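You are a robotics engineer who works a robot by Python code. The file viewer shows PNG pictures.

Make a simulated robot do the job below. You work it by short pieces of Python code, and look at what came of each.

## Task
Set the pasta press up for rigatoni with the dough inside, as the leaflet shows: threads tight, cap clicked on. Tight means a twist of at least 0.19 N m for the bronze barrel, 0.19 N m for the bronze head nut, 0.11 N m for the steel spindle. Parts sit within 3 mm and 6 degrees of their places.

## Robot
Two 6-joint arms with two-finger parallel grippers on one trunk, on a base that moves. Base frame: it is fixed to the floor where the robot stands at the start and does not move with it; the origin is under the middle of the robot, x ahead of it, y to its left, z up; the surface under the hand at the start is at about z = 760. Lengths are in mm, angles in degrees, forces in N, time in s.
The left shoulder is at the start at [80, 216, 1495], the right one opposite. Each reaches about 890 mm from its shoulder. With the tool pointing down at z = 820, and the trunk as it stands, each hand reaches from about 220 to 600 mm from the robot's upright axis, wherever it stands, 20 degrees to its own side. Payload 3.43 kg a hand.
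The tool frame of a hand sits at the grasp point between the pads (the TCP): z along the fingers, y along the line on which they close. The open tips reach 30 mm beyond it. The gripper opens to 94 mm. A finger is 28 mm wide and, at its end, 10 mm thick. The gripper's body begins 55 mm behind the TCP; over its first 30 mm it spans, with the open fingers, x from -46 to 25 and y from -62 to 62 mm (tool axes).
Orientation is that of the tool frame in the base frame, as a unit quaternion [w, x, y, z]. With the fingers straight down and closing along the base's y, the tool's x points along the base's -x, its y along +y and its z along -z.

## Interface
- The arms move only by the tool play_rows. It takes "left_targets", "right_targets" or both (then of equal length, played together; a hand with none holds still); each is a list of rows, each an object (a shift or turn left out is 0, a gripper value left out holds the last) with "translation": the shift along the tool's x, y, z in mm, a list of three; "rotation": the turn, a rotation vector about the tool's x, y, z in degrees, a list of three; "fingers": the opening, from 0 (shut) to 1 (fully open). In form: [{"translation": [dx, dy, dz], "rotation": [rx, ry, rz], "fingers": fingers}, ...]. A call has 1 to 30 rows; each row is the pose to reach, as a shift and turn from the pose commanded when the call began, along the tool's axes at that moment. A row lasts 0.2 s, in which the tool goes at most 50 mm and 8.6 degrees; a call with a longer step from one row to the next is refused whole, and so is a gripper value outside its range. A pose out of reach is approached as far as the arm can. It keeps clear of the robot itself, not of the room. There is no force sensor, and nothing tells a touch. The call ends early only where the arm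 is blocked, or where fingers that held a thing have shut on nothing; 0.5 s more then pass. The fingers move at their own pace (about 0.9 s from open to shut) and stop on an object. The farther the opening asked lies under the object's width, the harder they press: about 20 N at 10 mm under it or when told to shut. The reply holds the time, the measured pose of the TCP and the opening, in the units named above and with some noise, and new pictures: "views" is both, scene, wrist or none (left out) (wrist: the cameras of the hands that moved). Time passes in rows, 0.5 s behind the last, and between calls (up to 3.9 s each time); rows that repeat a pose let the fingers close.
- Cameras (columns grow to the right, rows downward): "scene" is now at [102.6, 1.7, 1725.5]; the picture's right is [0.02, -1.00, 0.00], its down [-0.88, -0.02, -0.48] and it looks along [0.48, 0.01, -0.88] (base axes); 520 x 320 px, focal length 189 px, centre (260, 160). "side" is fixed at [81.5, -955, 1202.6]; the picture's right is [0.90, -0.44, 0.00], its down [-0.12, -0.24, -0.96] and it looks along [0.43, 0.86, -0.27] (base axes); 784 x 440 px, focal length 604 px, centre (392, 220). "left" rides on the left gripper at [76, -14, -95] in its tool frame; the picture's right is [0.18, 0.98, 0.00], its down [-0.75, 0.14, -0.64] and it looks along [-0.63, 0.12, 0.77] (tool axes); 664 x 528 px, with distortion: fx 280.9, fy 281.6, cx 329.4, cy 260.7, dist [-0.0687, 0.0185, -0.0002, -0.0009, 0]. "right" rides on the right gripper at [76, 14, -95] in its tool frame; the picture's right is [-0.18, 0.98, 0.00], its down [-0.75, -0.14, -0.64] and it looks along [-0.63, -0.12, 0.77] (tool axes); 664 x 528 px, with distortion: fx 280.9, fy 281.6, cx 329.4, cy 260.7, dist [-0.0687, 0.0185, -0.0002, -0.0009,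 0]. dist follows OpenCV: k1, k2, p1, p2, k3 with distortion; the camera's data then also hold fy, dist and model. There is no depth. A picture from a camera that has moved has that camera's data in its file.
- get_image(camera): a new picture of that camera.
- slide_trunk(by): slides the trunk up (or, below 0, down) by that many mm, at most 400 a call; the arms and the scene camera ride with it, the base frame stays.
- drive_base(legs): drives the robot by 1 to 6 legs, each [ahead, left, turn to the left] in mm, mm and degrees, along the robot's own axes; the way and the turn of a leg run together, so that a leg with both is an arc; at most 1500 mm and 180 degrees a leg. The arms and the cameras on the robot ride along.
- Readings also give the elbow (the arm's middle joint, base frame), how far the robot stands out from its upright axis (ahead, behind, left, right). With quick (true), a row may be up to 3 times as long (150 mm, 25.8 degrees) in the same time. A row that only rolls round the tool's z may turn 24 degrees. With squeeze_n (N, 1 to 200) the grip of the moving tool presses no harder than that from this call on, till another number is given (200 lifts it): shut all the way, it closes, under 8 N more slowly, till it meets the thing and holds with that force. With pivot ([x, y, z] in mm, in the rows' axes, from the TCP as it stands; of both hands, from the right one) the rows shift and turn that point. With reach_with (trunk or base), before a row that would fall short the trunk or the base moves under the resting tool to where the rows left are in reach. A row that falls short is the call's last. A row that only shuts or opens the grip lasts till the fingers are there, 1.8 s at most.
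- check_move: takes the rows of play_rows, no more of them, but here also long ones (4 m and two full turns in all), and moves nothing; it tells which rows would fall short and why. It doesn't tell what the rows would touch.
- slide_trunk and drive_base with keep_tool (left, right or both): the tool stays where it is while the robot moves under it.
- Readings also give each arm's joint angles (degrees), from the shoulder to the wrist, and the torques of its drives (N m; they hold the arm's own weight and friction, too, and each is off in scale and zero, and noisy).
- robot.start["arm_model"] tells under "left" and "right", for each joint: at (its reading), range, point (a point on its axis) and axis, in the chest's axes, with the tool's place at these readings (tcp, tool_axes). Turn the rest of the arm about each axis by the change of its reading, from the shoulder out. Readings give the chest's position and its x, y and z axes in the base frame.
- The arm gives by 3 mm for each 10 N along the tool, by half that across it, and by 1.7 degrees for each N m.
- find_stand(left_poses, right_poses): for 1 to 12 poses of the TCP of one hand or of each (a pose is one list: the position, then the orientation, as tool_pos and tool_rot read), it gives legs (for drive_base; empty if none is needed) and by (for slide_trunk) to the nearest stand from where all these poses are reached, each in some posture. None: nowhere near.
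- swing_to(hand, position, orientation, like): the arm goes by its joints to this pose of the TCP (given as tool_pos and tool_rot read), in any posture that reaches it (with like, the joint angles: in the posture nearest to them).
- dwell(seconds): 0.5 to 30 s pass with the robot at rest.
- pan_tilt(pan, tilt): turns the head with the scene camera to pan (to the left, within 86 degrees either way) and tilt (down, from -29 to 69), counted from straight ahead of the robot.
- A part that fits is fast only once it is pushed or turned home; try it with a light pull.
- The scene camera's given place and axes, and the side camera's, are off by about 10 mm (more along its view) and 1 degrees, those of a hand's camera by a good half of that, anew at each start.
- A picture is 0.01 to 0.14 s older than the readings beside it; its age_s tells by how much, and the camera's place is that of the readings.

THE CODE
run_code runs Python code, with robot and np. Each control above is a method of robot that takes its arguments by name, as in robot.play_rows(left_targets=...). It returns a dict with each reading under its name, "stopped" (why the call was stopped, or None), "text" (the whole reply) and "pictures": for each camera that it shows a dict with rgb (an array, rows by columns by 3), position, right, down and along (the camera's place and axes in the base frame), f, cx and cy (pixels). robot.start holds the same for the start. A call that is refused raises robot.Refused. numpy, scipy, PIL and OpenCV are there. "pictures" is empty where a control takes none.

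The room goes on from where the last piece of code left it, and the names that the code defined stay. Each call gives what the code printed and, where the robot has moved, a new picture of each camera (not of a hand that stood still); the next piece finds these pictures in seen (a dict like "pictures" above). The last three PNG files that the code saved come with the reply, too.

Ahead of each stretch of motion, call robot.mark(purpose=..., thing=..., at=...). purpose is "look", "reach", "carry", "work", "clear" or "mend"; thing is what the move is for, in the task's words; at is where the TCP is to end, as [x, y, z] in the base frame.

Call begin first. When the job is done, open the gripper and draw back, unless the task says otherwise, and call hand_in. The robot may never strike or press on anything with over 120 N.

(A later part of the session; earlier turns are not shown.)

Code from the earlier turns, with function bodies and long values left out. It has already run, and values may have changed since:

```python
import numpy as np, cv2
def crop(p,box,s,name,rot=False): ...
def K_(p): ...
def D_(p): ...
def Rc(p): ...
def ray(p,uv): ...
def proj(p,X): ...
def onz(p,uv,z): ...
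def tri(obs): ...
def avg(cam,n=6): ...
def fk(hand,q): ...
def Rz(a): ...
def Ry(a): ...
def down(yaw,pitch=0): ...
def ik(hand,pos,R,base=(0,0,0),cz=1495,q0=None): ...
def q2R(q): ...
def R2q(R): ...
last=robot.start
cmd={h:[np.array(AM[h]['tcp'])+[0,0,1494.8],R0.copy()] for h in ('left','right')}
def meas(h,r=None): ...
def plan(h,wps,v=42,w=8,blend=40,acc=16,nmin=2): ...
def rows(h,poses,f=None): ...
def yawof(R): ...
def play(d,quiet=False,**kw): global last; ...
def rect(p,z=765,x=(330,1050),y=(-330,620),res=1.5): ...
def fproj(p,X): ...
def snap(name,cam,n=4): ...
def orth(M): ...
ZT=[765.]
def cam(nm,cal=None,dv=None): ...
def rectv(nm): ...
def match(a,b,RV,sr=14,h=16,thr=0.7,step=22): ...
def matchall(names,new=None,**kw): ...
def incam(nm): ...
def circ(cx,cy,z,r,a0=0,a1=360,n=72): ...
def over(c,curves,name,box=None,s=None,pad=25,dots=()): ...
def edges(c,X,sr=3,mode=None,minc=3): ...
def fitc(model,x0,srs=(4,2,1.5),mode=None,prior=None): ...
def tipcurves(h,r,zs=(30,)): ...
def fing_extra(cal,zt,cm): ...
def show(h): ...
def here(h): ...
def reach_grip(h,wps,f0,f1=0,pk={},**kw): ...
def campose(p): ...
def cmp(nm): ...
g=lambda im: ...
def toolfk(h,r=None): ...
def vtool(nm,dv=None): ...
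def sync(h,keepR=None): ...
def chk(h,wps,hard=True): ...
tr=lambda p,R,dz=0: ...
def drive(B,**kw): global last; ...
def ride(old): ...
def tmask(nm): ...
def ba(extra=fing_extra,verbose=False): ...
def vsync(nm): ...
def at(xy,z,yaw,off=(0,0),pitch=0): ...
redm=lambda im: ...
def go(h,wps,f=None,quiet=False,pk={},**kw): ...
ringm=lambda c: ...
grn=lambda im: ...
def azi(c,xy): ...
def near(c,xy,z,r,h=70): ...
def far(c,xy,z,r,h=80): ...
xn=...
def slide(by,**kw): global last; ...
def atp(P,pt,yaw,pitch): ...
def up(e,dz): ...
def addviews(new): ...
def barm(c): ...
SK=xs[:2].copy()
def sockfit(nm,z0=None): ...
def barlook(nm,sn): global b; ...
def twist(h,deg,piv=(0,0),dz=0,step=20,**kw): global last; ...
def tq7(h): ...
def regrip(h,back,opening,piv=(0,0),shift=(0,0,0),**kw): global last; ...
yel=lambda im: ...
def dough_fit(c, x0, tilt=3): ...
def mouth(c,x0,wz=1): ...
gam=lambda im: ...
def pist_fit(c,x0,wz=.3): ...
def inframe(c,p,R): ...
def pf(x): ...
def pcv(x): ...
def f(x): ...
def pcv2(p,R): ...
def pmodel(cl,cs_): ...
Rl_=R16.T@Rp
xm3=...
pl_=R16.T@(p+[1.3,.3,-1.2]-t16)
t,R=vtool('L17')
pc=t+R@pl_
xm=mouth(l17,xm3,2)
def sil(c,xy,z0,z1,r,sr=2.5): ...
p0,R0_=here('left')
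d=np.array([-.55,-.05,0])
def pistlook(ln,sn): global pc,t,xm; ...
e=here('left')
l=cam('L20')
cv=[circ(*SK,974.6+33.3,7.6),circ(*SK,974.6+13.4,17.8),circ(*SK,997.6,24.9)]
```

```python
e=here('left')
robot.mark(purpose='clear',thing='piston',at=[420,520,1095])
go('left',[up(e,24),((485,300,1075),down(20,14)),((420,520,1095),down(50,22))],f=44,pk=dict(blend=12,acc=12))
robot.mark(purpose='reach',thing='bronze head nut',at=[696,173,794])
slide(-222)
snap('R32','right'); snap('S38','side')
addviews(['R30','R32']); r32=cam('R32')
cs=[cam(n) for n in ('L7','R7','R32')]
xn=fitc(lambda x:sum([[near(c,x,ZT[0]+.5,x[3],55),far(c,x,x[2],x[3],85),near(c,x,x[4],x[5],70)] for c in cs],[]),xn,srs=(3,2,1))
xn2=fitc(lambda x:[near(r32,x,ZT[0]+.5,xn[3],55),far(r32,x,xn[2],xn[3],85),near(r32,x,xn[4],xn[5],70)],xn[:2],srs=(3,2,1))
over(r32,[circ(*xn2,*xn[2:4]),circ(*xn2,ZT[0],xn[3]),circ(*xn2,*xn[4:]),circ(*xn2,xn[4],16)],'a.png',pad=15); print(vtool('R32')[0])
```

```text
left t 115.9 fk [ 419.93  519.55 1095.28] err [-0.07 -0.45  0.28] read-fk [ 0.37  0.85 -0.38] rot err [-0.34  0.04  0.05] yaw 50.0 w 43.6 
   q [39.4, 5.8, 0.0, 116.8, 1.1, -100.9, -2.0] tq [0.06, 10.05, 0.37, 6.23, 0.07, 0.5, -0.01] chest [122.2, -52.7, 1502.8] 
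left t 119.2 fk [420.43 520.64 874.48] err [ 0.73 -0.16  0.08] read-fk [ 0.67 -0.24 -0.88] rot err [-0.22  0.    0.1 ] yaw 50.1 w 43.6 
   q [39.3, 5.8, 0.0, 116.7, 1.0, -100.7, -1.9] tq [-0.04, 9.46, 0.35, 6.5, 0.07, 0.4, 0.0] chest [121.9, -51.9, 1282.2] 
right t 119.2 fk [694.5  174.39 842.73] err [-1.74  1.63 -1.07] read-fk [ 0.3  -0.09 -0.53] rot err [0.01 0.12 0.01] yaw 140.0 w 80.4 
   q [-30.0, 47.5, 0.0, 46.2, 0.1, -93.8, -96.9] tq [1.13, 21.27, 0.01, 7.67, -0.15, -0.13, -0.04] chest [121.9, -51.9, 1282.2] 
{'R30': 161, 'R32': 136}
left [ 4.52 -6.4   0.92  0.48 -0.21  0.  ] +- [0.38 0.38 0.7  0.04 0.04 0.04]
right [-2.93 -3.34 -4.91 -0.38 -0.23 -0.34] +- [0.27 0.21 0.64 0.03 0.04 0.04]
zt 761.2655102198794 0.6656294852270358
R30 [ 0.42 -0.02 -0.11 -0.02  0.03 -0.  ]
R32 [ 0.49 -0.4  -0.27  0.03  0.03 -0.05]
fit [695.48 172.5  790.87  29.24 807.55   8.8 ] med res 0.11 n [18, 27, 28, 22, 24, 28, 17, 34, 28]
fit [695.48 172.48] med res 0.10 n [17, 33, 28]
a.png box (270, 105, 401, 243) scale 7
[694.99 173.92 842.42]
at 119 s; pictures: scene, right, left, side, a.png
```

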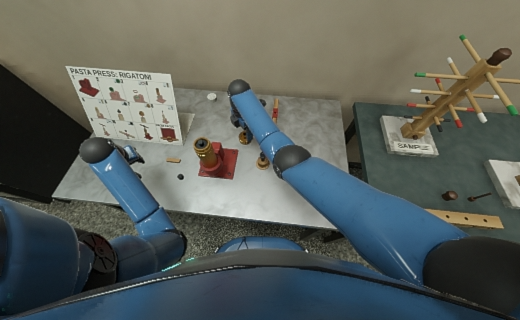

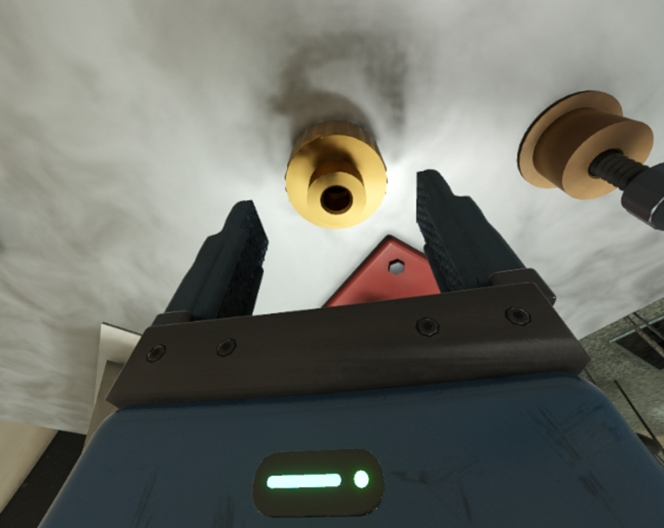

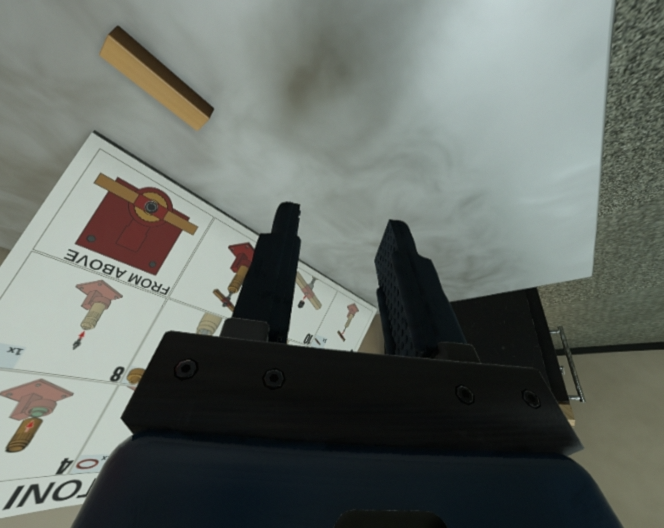

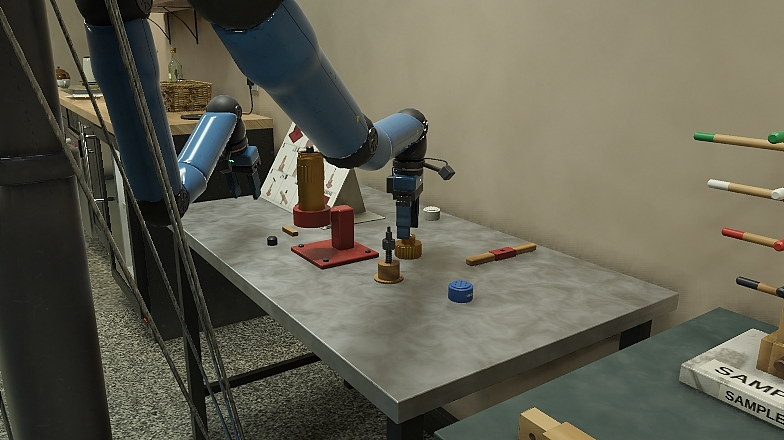

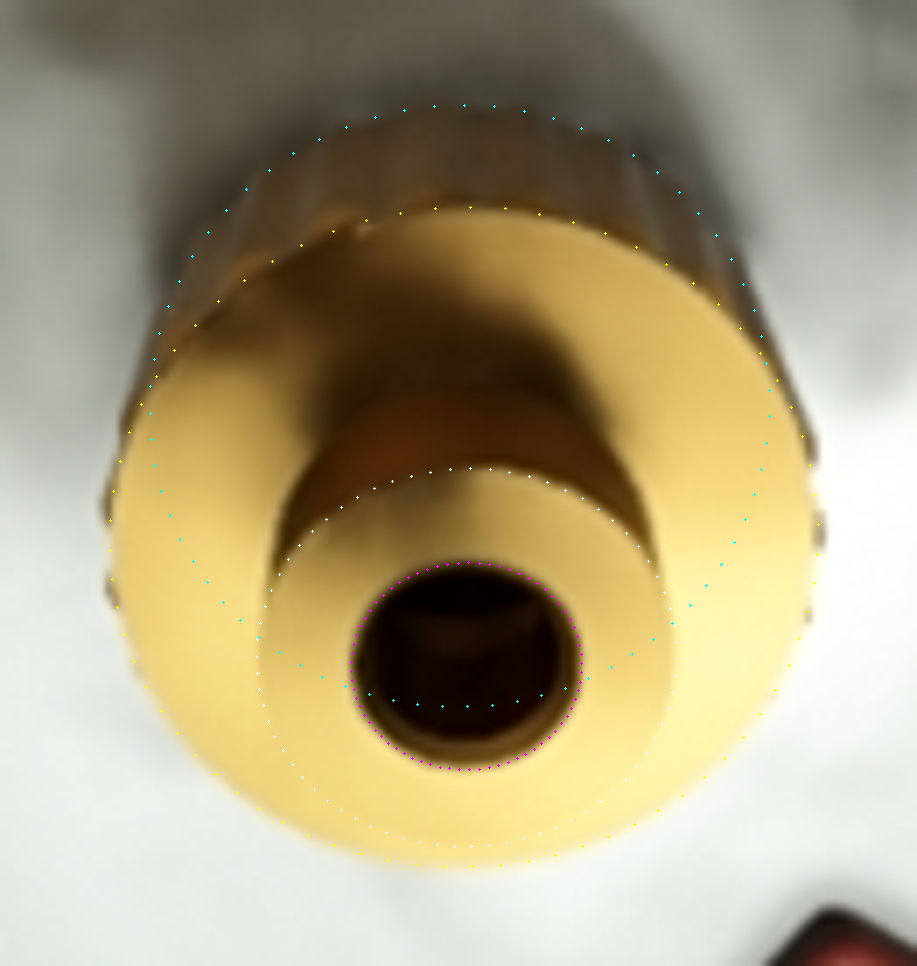

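```python
vsync('R32')
e=at(xn2,794,140,(0,.3)); chk('right',[e])
reach_grip('right',[up(e,25),e],72,0,pk=dict(v=16,acc=10),squeeze_n=7)
snap('R33','right'); c=incam('R33'); t,R=vtool('R33'); print(t)
def nutm(c): return lambda x:[(c,x[0],x[1],x[2],8.8,0,360),(c,x[0],x[1],x[2],16,-75,75),(c,x[0],x[1],x[2]+16.7,29,125,235)]
xnh=fitc(nutm(c),[0,.3,t[2]-807.5],srs=(4,2,1))
over(c,[circ(*m[1:]) for m in nutm(c)(xnh)]+[circ(*xnh[:2],xnh[2]+46,29.3)],'a.png',pad=15)
```

```text
right t 122.2 fk [695.71 173.16 794.18] err [0.04 0.45 0.18] read-fk [-0.11  1.24 -0.18] rot err [ 0.07  0.2  -0.02] yaw 140.0 w 58.1 
   q [-29.8, 49.8, 0.0, 33.0, 0.2, -82.9, -97.1] tq [2.03, 22.47, -0.01, 7.21, -0.41, -0.07, -0.02] chest [122.3, -51.5, 1282.1] 
[695.68 173.65 794.25]
fit [  0.72   0.27 -14.07] med res 0.20 n [64, 27, 14]
a.png box (265, 133, 406, 298) scale 6
at 122 s; pictures: scene, right, side, a.png
```

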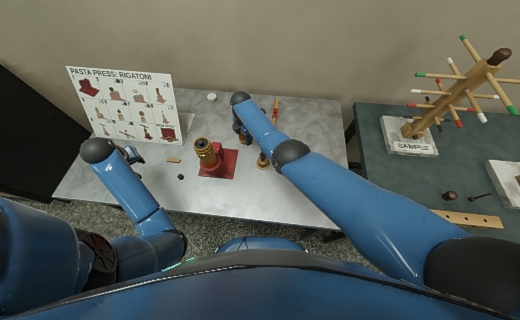

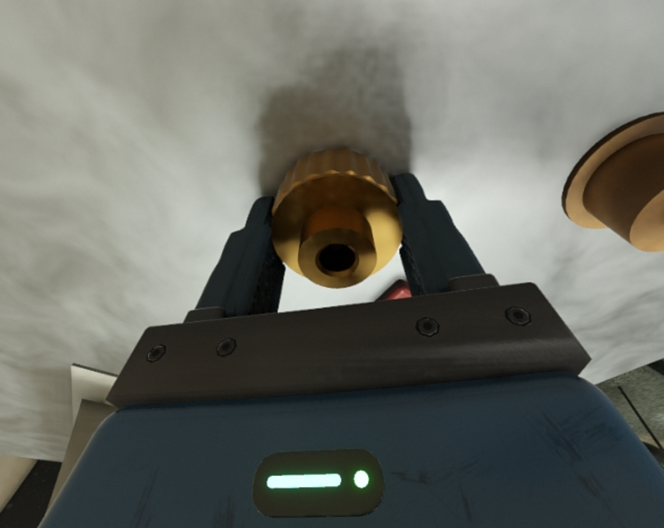

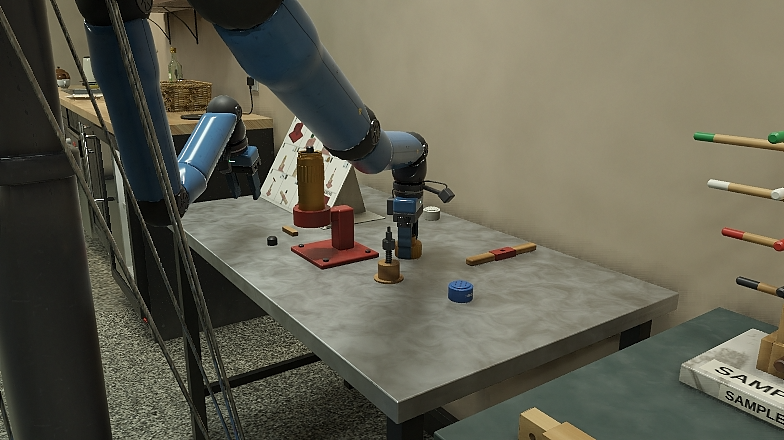

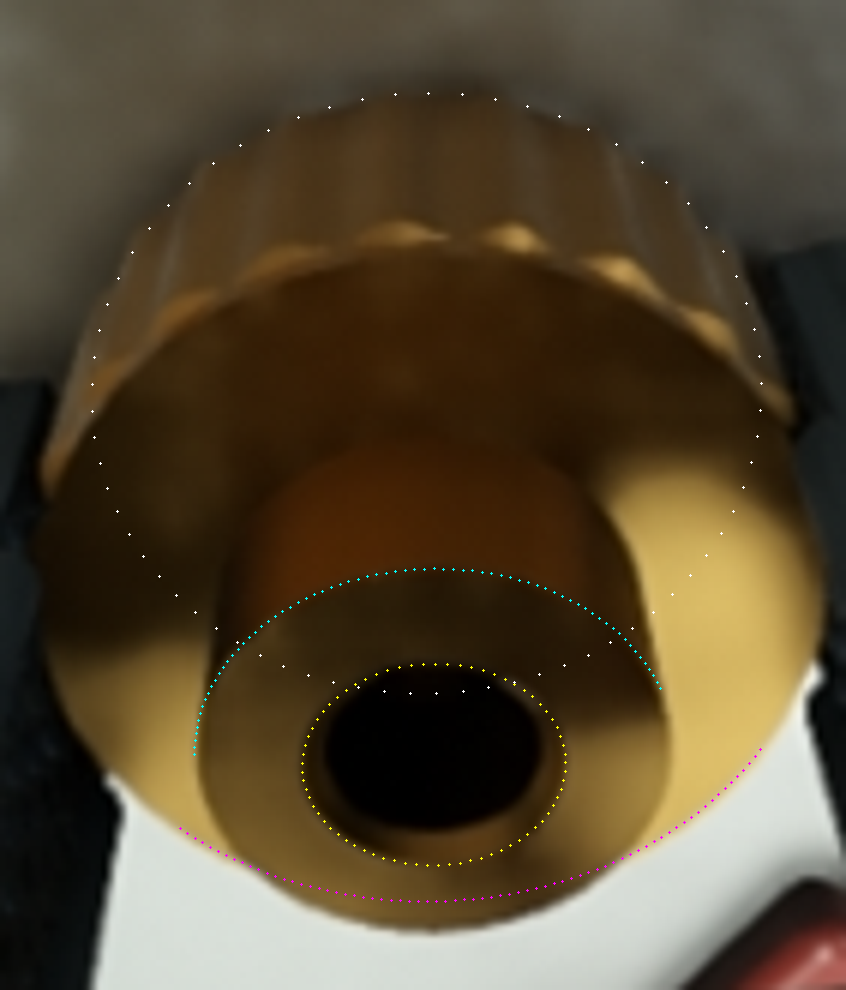

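```python
robot.mark(purpose='carry',thing='bronze head nut',at=[497,242,1026])
e=here('right')
play({'right':([e,up(e,3),up(e,14),up(e,30),up(e,42)],None)},squeeze_n=20)
slide(222)
on=np.array([.5,.27]); sync('right',cmd['right'][1])
go('right',[at(SK,1058,226,on),at(SK,1037,226,on)],pk=dict(blend=8,acc=12))
snap('R34','right'); snap('S39','side',10); c=incam('R34'); t,R=vtool('R34'); print(t)
xnh=fitc(nutm(c),xnh,srs=(3,2,1)); k=sockfit('R34')
s=cam('S39'); print('nut',sil(s,SK,1006,1028,29.3),'boss',sil(s,SK,1037,1047,16),'neck',sil(s,SK,989,996,25))
over(c,[circ(*m[1:]) for m in nutm(c)(xnh)]+[circ(*xnh[:2],xnh[2]+46,29.3),circ(*k,39.82),circ(*k[:2],k[2]-109.3,28),circ(*k[:2],k[2]-121.3,24.9)],'a.png',pad=15)
over(s,[circ(*SK,997.6,24.9),circ(*xnh[:2],xnh[2]+46.3,29.3)@R.T+t],'b.png',box=(280,110,345,175))
```

```text
right t 123.5 fk [694.98 172.37 834.75] err [-0.69 -0.34 -1.25] read-fk [1.22 1.23 0.05] rot err [0.07 0.23 0.01] yaw 140.0 w 58.1 
   q [-29.8, 47.4, 0.0, 45.3, 0.2, -92.8, -97.1] tq [1.31, 24.43, -0.05, 8.68, -0.1, -0.02, -0.06] chest [122.0, -52.0, 1280.8] 
left t 126.8 fk [ 420.57  521.26 1093.23] err [ 0.37 -0.54 -2.57] read-fk [-0.07 -0.66  1.37] rot err [-0.31  0.15  0.  ] yaw 50.0 w 43.6 
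   q [39.3, 5.8, 0.0, 116.6, 1.0, -100.7, -2.0] tq [0.43, 10.1, 0.42, 6.84, 0.14, 0.33, -0.04] chest [122.5, -51.0, 1502.2] 
right t 126.8 fk [ 694.09  173.57 1055.5 ] err [-2.08 -0.15 -1.9 ] read-fk [ 1.81 -0.17  1.  ] rot err [0.06 0.24 0.11] yaw 140.1 w 58.1 
   q [-29.9, 47.2, 0.0, 45.6, 0.2, -92.9, -97.1] tq [1.02, 24.71, -0.06, 9.16, -0.11, -0.17, -0.02] chest [122.5, -51.0, 1502.2] 
right t 130.4 fk [ 495.42  241.64 1037.58] err [-1.68 -0.44  0.58] read-fk [ 1.58 -1.54  1.92] rot err [-0.1   0.28  0.24] yaw -133.8 w 58.1 
   q [-49.8, 32.5, 0.0, 69.0, 0.2, -101.7, -163.3] tq [0.89, 20.88, -0.07, 9.24, -0.17, -0.11, -0.04] chest [122.0, -51.1, 1502.2] 
[ 496.57  240.72 1038.58]
fit [  0.72   0.34 -14.16] med res 0.20 n [60, 24, 10]
fit [  1.59  -0.58 161.43] med res 0.10 n [37, 22]
nut [-0.41 29.5 ] boss [ 0.46 15.34] neck [-0.21 24.79]
a.png box (265, 66, 407, 298) scale 4
b.png box (280, 110, 345, 175) scale 15
at 130 s; pictures: scene, right, left, side, a.png, b.png
```

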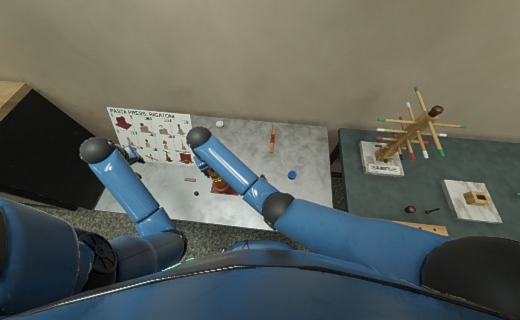

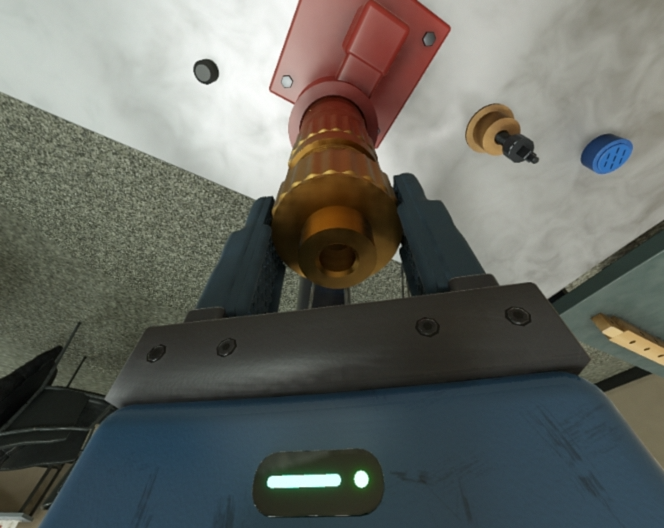

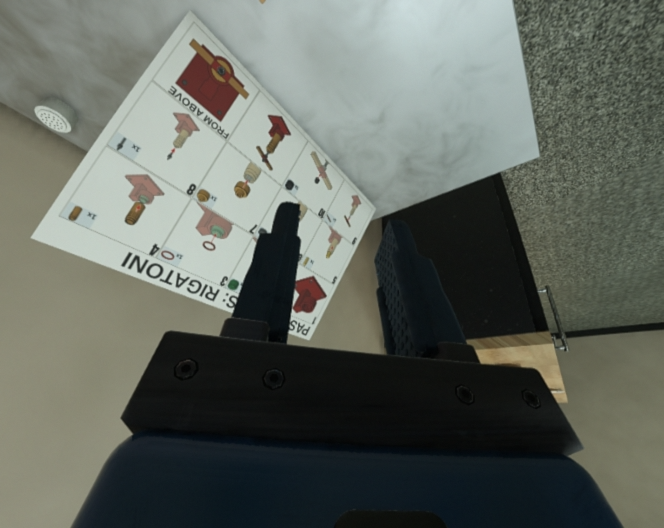

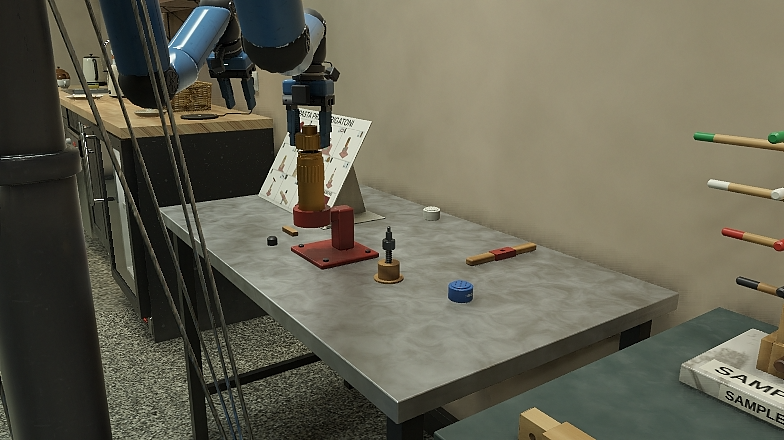

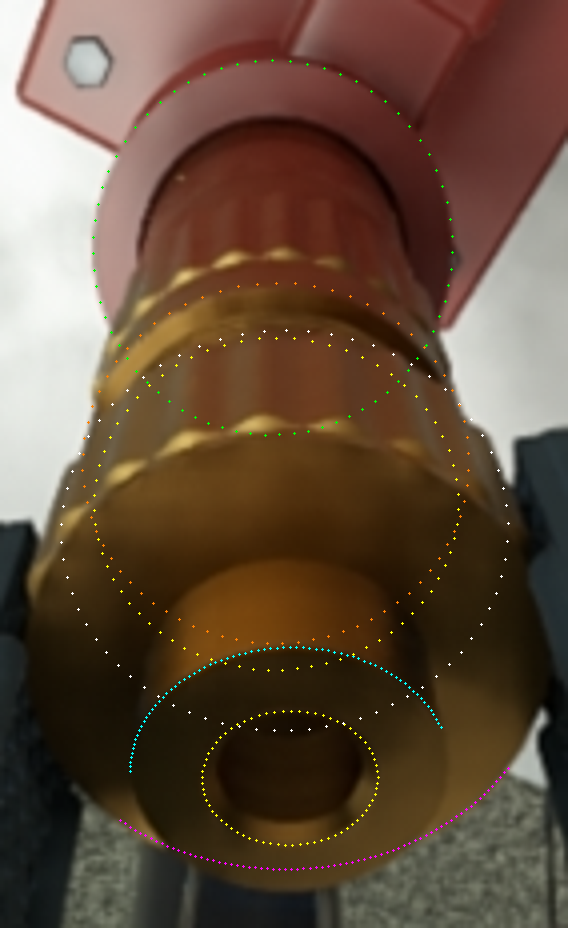

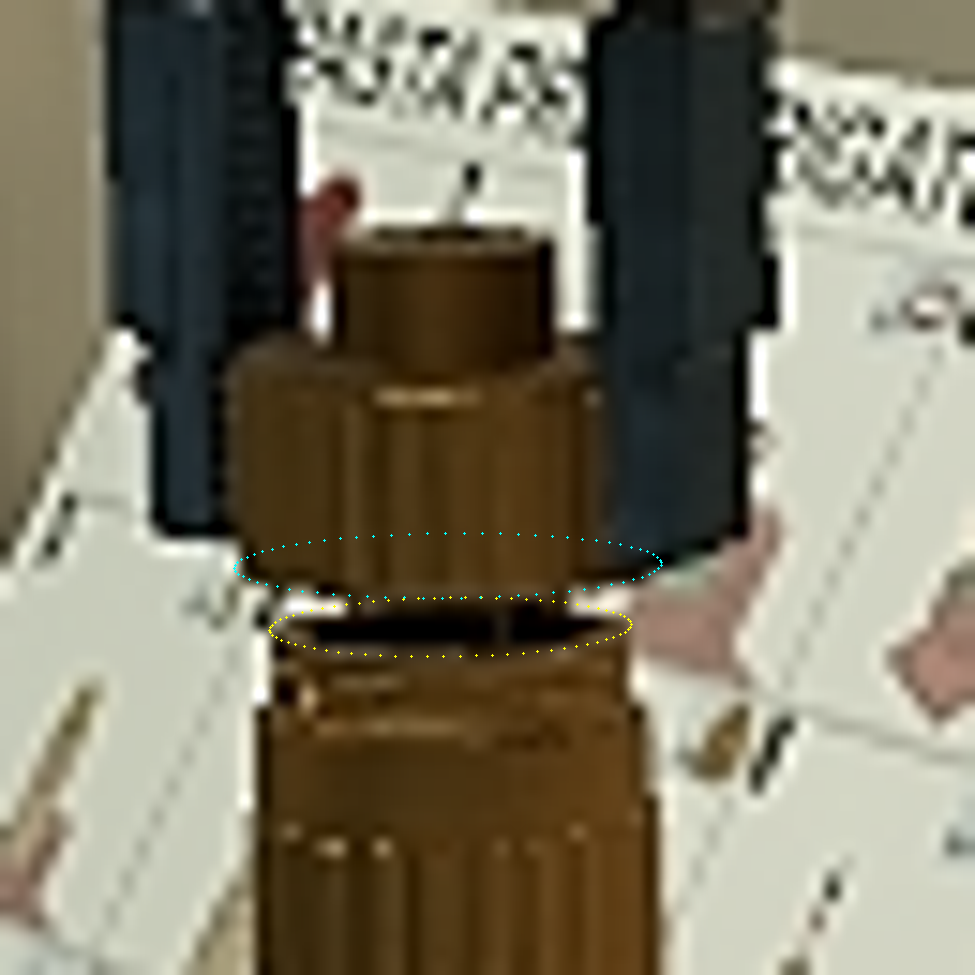

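```python
r34=cam('R34'); kw_=t+R@k; nw=t+R@[xnh[0]-.2,xnh[1],33]
sh=fitc(lambda x:[near(r34,x,kw_[2]+109.3,28,70)],kw_[:2],srs=(2,1))
print(kw_,nw,sh)
d=np.r_[(kw_[:2]+sh)/2-nw[:2],0]; print(d)
p0,R0_=here('right'); dz=(kw_[2]+121.3)-nw[2]; print(dz)
go('right',[(p0+d+[0,0,-3],R0_),(p0+d+[0,0,dz-8],R0_)],pk=dict(v=3.5,acc=3,blend=1))
def nutlook(rn,sn):
    global xnh,k,t,R
    snap(rn,'right'); snap(sn,'side',8); c=incam(rn); t,R=vtool(rn)
    xnh=fitc(nutm(c),xnh,srs=(5,3,2,1)); k=sockfit(rn)
    print('tool',t,'nut bottom over barrel top',k[2]-121.3-(xnh[2]+46.8),'socket-nut world',(R@k-R@np.r_[xnh[:2],33])[:2])
    over(c,[circ(*m[1:]) for m in nutm(c)(xnh)]+[circ(*k,39.82)],'a.png',pad=15)
    over(sn,[circ(*SK,985.6,28)],'b.png',box=(280,115,345,180))
nutlook('R35','S40')
```

```text
fit [496.47 241.97] med res 0.19 n [23]
[496.48 241.9  877.14] [ 497.02  240.79 1005.58] [496.47 241.97]
[-0.54  1.15  0.  ]
-7.134250229510712
right t 131.7 fk [ 496.37  241.18 1022.66] err [-0.18 -2.05  0.8 ] read-fk [-0.17  1.12  1.94] rot err [-0.22  0.23  0.21] yaw -133.8 w 58.0 
   q [-49.8, 32.6, 0.0, 66.2, 0.1, -99.1, -163.3] tq [1.11, 20.61, -0.19, 8.69, 0.23, 0.13, -0.08] chest [122.1, -52.4, 1501.8] 
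fit [  0.66   0.35 -14.07] med res 0.19 n [61, 26, 7]
fit [  1.08   0.77 148.01] med res 0.12 n [36, 22]
tool [ 496.93  241.92 1023.8 ] nut bottom over barrel top -6.017254655250362 socket-nut world [ 0.15 -0.43]
a.png box (273, 69, 406, 298) scale 4
b.png box (280, 115, 345, 180) scale 15
at 132 s; pictures: scene, right, side, a.png, b.png
```

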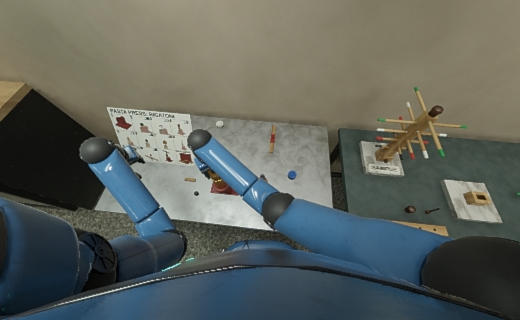

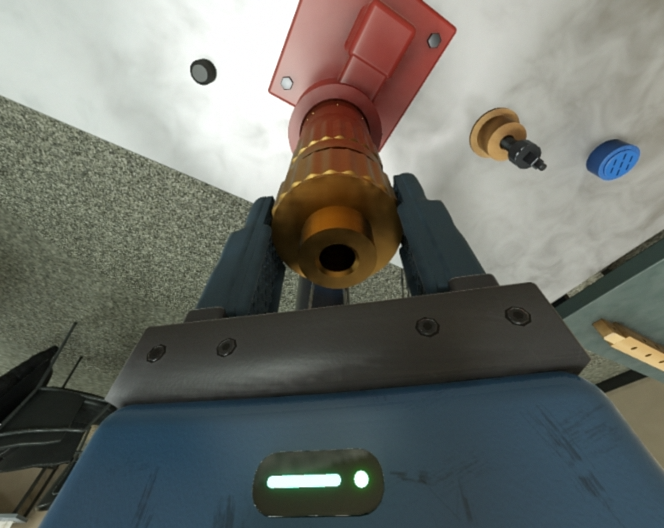

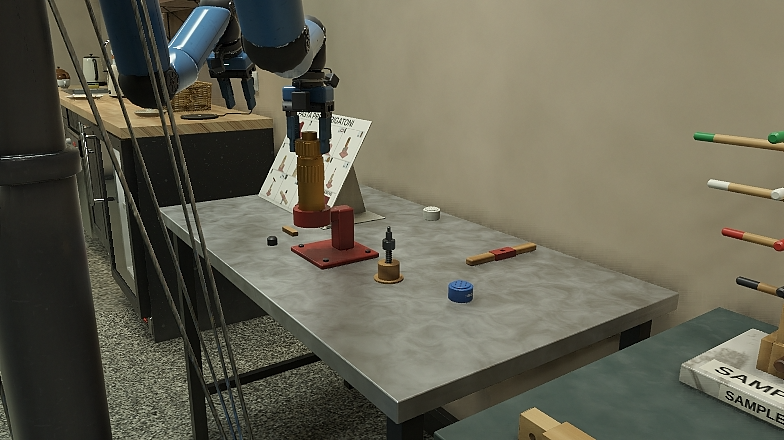

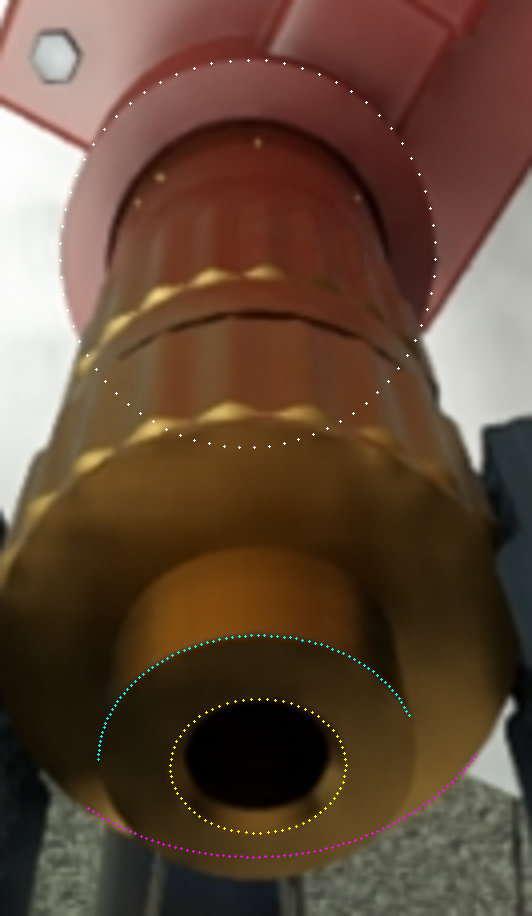

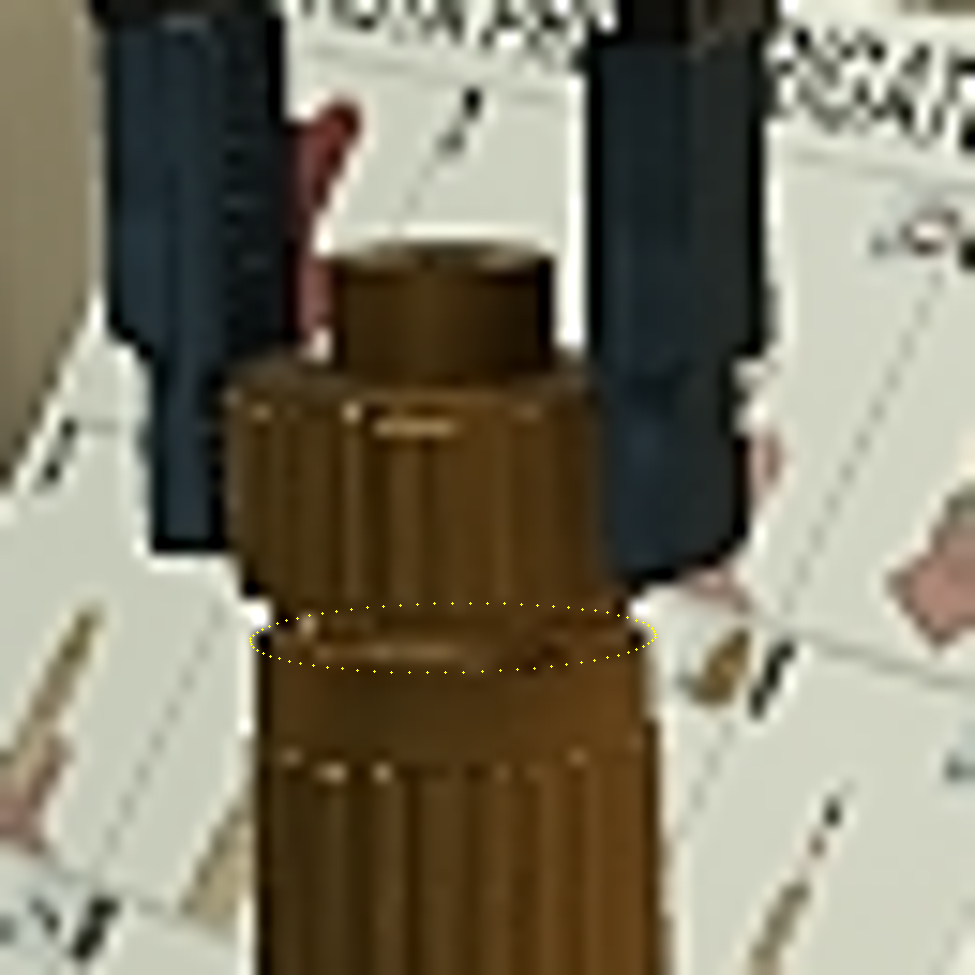

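```python
robot.mark(purpose='work',thing='bronze head nut',at=[497,242,1019])
on=np.array([.6,.35]); e=here('right')
play({'right':([(e[0]+[0,-.5,-2.2],e[1])],None)},squeeze_n=14)
snap('tmp','right'); print(sockfit('tmp'))
twist('right',327,on,2.7,step=22)
nutlook('R36','S41')
```

```text
right t 132.2 fk [ 496.55  241.26 1023.26] err [-0.01 -1.47  3.6 ] read-fk [-0.35  1.04  1.34] rot err [-0.2   0.23  0.21] yaw -133.8 w 58.1 
   q [-49.8, 32.7, 0.0, 66.1, 0.1, -99.1, -163.3] tq [0.16, 16.73, 0.04, 6.94, 0.14, -0.06, 0.02] chest [122.0, -52.9, 1501.9] 
fit [  1.32   0.27 147.16] med res 0.10 n [36, 22]
[  1.32   0.27 147.16]
right t 135.8 fk [ 496.7   241.13 1020.14] err [-0.06 -1.27  3.18] read-fk [0.9  0.87 1.86] rot err [-0.08  0.04 -0.11] yaw -101.1 w 58.1 
   q [-49.8, 32.5, 0.0, 65.9, 0.0, -98.5, 164.0] tq [0.24, 16.17, -0.16, 5.92, 0.15, -0.24, 0.01] chest [121.9, -52.6, 1501.8] 
right joints allow a turn about the tool's z of: [0.0, -330.0]
fit [  0.76   0.24 -14.1 ] med res 0.18 n [65, 26, 8]
fit [  0.8    0.34 144.77] med res 0.10 n [37, 22]
tool [ 497.13  241.98 1021.82] nut bottom over barrel top -9.231998675962238 socket-nut world [ 0.07 -0.25]
a.png box (272, 70, 406, 298) scale 4
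b.png box (280, 115, 345, 180) scale 15
at 136 s; pictures: scene, right, side, a.png, b.png
```

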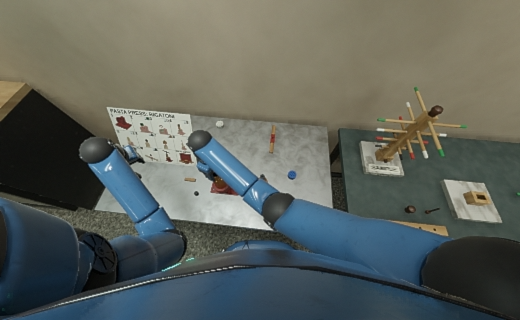

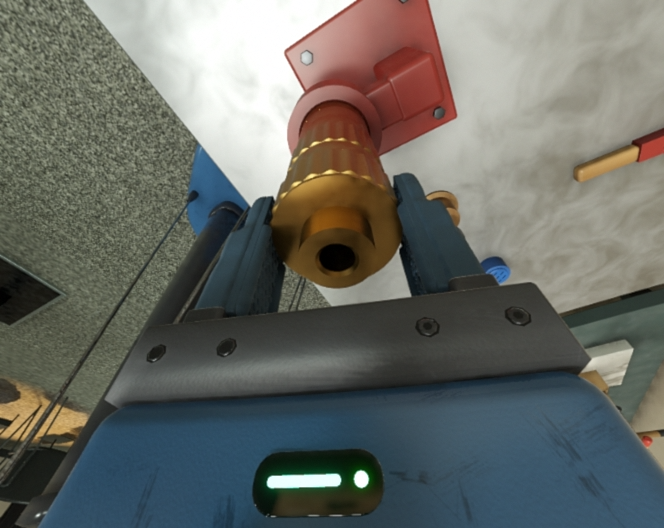

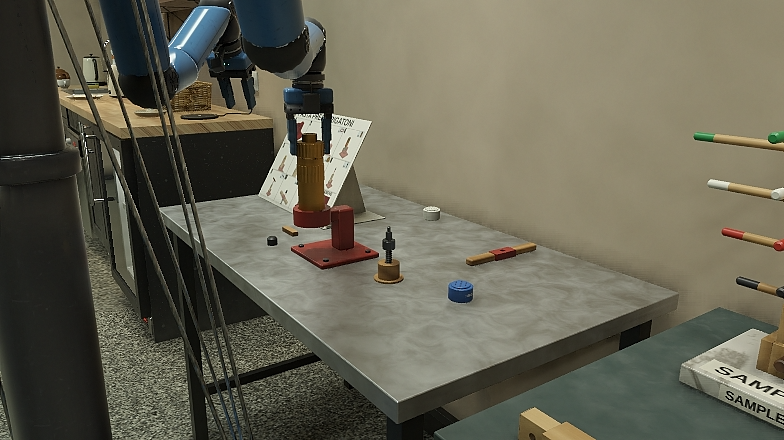

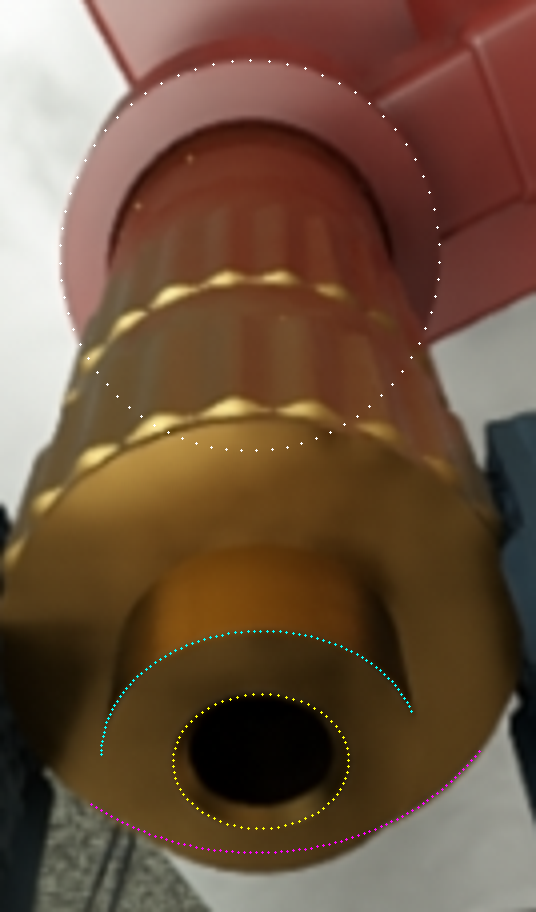

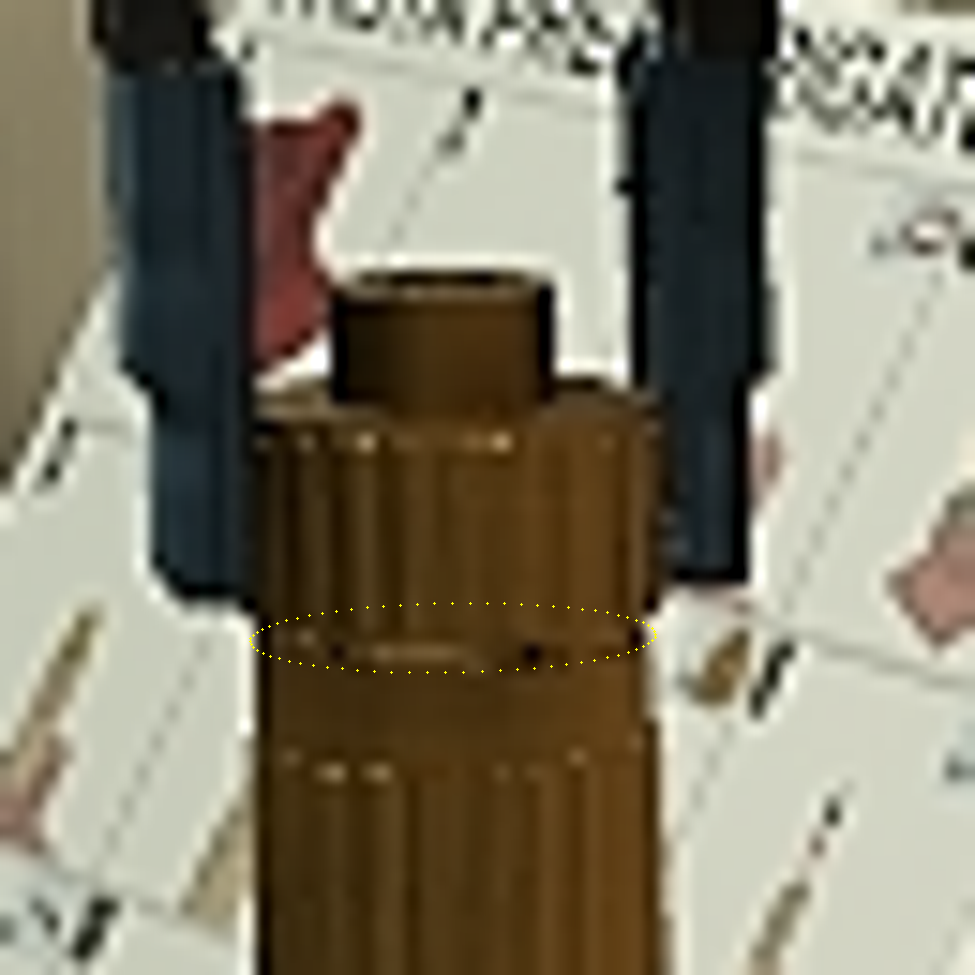

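```python
regrip('right',327,72,on,(0,0,1.5),squeeze_n=9)
tot=327
for a in (110,90,85,42):
    twist('right',a,on,a/120,step=22); tot+=a
    if tq7('right')>.13 or last['stopped']: break
print(tot)
xnh=xnh+[0,0,-1]
nutlook('R37','S42')
```

```text
right t 141.4 fk [ 498.04  240.88 1021.16] err [ 1.48 -1.85  2.69] read-fk [-1.14  1.72 -0.36] rot err [-0.13 -0.06  0.08] yaw -133.9 w 58.0 
   q [-49.8, 32.4, 0.0, 65.9, -0.1, -98.4, -163.2] tq [0.87, 18.33, -0.09, 7.04, -0.21, 0.04, 0.01] chest [123.0, -52.3, 1503.7] 
right t 143.0 fk [ 496.4   244.92 1019.86] err [-0.88  1.3   2.31] read-fk [ 0.8  -1.82  0.94] rot err [0.12 0.03 0.01] yaw 116.0 w 58.0 
   q [-49.8, 32.6, 0.0, 65.5, 0.1, -98.0, -53.1] tq [2.24, 17.63, -0.19, 6.57, -0.49, -0.37, 0.04] chest [121.3, -49.9, 1502.9] 
right joints allow a turn about the tool's z of: [220.0, -110.0]
right t 144.5 fk [ 497.94  243.65 1018.82] err [0.03 0.78 2.03] read-fk [ 0.36 -0.95 -0.52] rot err [ 0.02 -0.13 -0.32] yaw 25.7 w 58.0 
   q [-49.7, 32.5, 0.0, 65.5, -0.1, -97.9, 37.1] tq [1.13, 16.16, 0.03, 6.97, -0.08, -0.65, 0.02] chest [121.7, -49.9, 1502.9] 
right joints allow a turn about the tool's z of: [130.0, -200.0]
right t 145.8 fk [ 497.76  242.14 1018.49] err [ 0.53 -0.08  2.4 ] read-fk [ 0.04 -0.24  0.31] rot err [-0.09 -0.18  0.07] yaw -58.9 w 58.0 
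   q [-49.8, 32.5, 0.0, 65.4, -0.2, -97.9, 121.8] tq [0.21, 16.64, -0.1, 7.13, 0.17, -0.42, 0.03] chest [122.2, -51.6, 1503.0] 
right joints allow a turn about the tool's z of: [50.0, -290.0]
right t 146.8 fk [ 497.28  241.54 1018.01] err [ 0.52 -0.85  2.27] read-fk [-0.28 -0.14  0.19] rot err [-0.13 -0.03 -0.22] yaw -101.2 w 58.0 
   q [-49.8, 32.4, 0.0, 65.5, -0.1, -98.0, 164.1] tq [-0.05, 17.0, -0.05, 6.82, 0.3, -0.35, 0.02] chest [122.5, -51.6, 1503.0] 
right joints allow a turn about the tool's z of: [0.0, -330.0]
654
fit [  1.12   0.28 -15.12] med res 0.19 n [64, 26, 10]
fit [  1.26   0.2  141.05] med res 0.09 n [34, 22]
tool [ 497.59  241.39 1018.22] nut bottom over barrel top -11.93425254883729 socket-nut world [-0.16 -0.1 ]
a.png box (271, 70, 407, 299) scale 4
b.png box (280, 115, 345, 180) scale 15
at 147 s; pictures: scene, right, side, a.png, b.png
```

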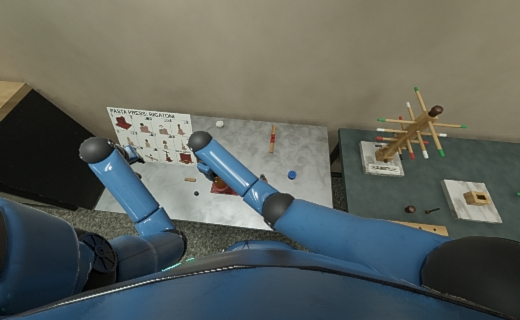

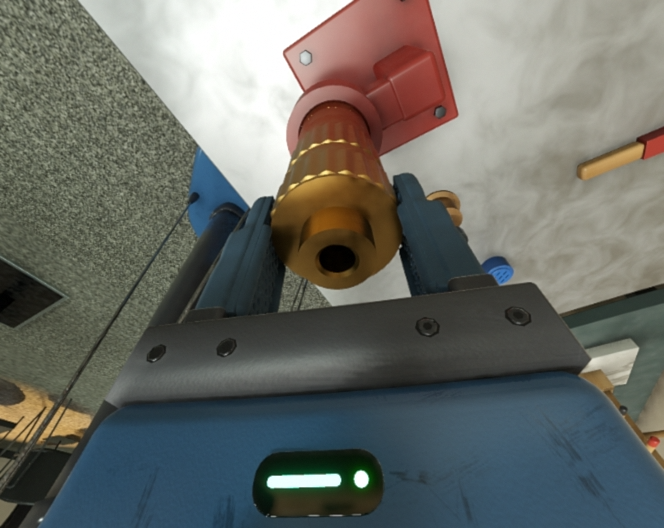

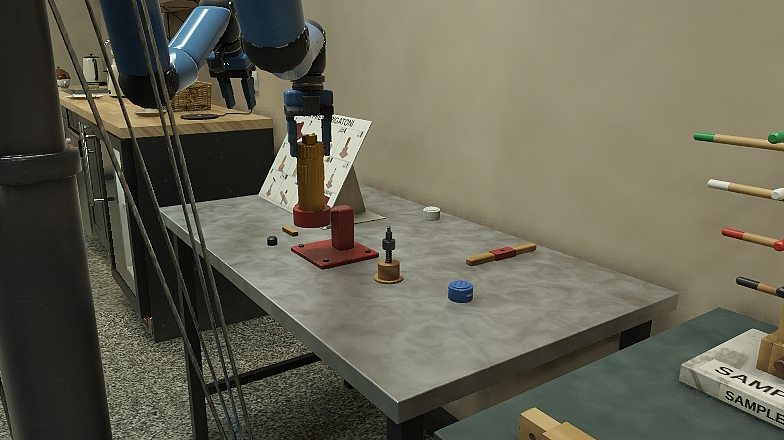

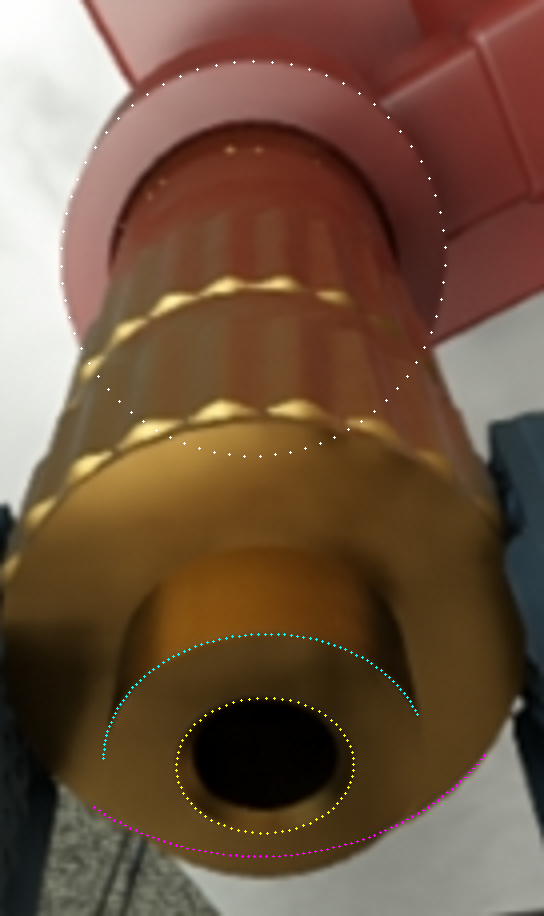

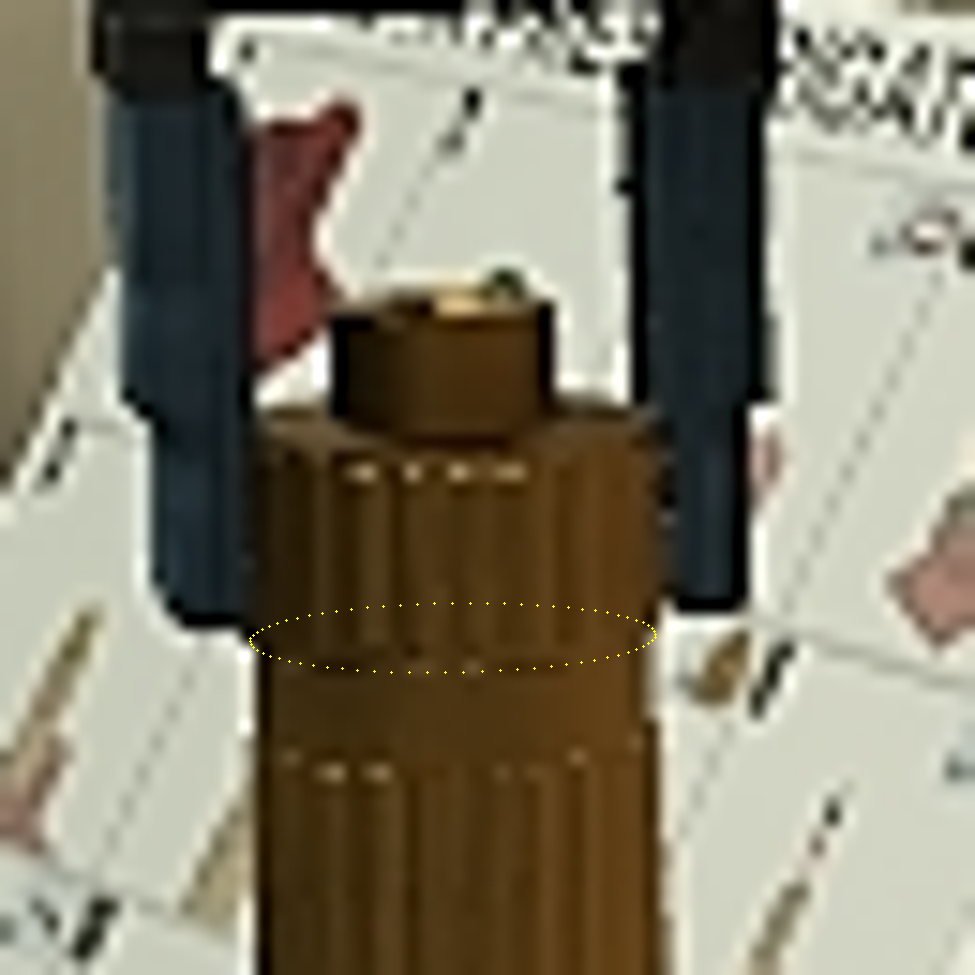

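```python
on=np.array([.8,.3])
regrip('right',200,72,on,(0,0,1.0),squeeze_n=12)
twist('right',48,on,.4); tot+=48
while tq7('right')<.42 and tot<800 and not last['stopped']:
    a=14 if tq7('right')<.26 else 6
    twist('right',a,on,0,step=7); tot+=a
print(tot)
nutlook('R38','S43')
```

```text
right t 150.7 fk [ 497.1   242.7  1018.71] err [-0.29 -1.26  1.97] read-fk [-0.7  -0.    1.19] rot err [-0.26  0.12 -0.01] yaw 99.0 w 56.7 
   q [-49.8, 32.8, 0.0, 64.9, 0.0, -98.0, -36.1] tq [1.08, 18.25, -0.07, 7.48, -0.08, 0.02, 0.0] chest [121.8, -51.8, 1503.0] 
right t 152.0 fk [ 497.8   242.8  1018.67] err [-0.14 -0.76  2.33] read-fk [-0.9  -0.2   0.83] rot err [-0.12  0.17  0.41] yaw 51.4 w 56.7 
   q [-49.7, 32.8, 0.0, 64.9, 0.1, -97.9, 11.4] tq [1.11, 18.08, 0.04, 7.55, -0.06, 0.04, 0.21] chest [121.9, -51.8, 1503.0] 
right joints allow a turn about the tool's z of: [160.0, -180.0]
right t 153.0 fk [ 498.14  243.39 1019.23] err [0.11 0.02 2.88] read-fk [ 0.16 -0.39 -0.23] rot err [0.06 0.08 0.51] yaw 37.5 w 56.7 
   q [-49.7, 32.8, 0.0, 65.0, 0.1, -97.8, 25.3] tq [1.56, 17.67, -0.14, 7.68, -0.1, -0.01, 0.34] chest [121.9, -51.8, 1503.0] 
right joints allow a turn about the tool's z of: [140.0, -190.0]
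right t 153.7 fk [ 497.63  242.03 1017.72] err [-0.42 -1.25  1.38] read-fk [0.57 0.87 1.28] rot err [-0.04  0.11  0.81] yaw 31.8 w 56.9 
   q [-49.7, 32.7, 0.0, 65.0, 0.1, -97.8, 31.0] tq [1.75, 18.24, 0.01, 6.8, -0.17, 0.01, 0.5] chest [121.7, -52.4, 1502.4] 
right joints allow a turn about the tool's z of: [140.0, -200.0]
722
fit [  0.52   0.29 -13.97] med res 0.11 n [72, 30, 11]
fit [ -0.02   0.23 141.04] med res 0.10 n [36, 22]
tool [ 497.67  242.66 1018.46] nut bottom over barrel top -13.096825483709566 socket-nut world [0.25 0.14]
a.png box (271, 72, 406, 298) scale 4
b.png box (280, 115, 345, 180) scale 15
at 154 s; pictures: scene, right, side, a.png, b.png
```

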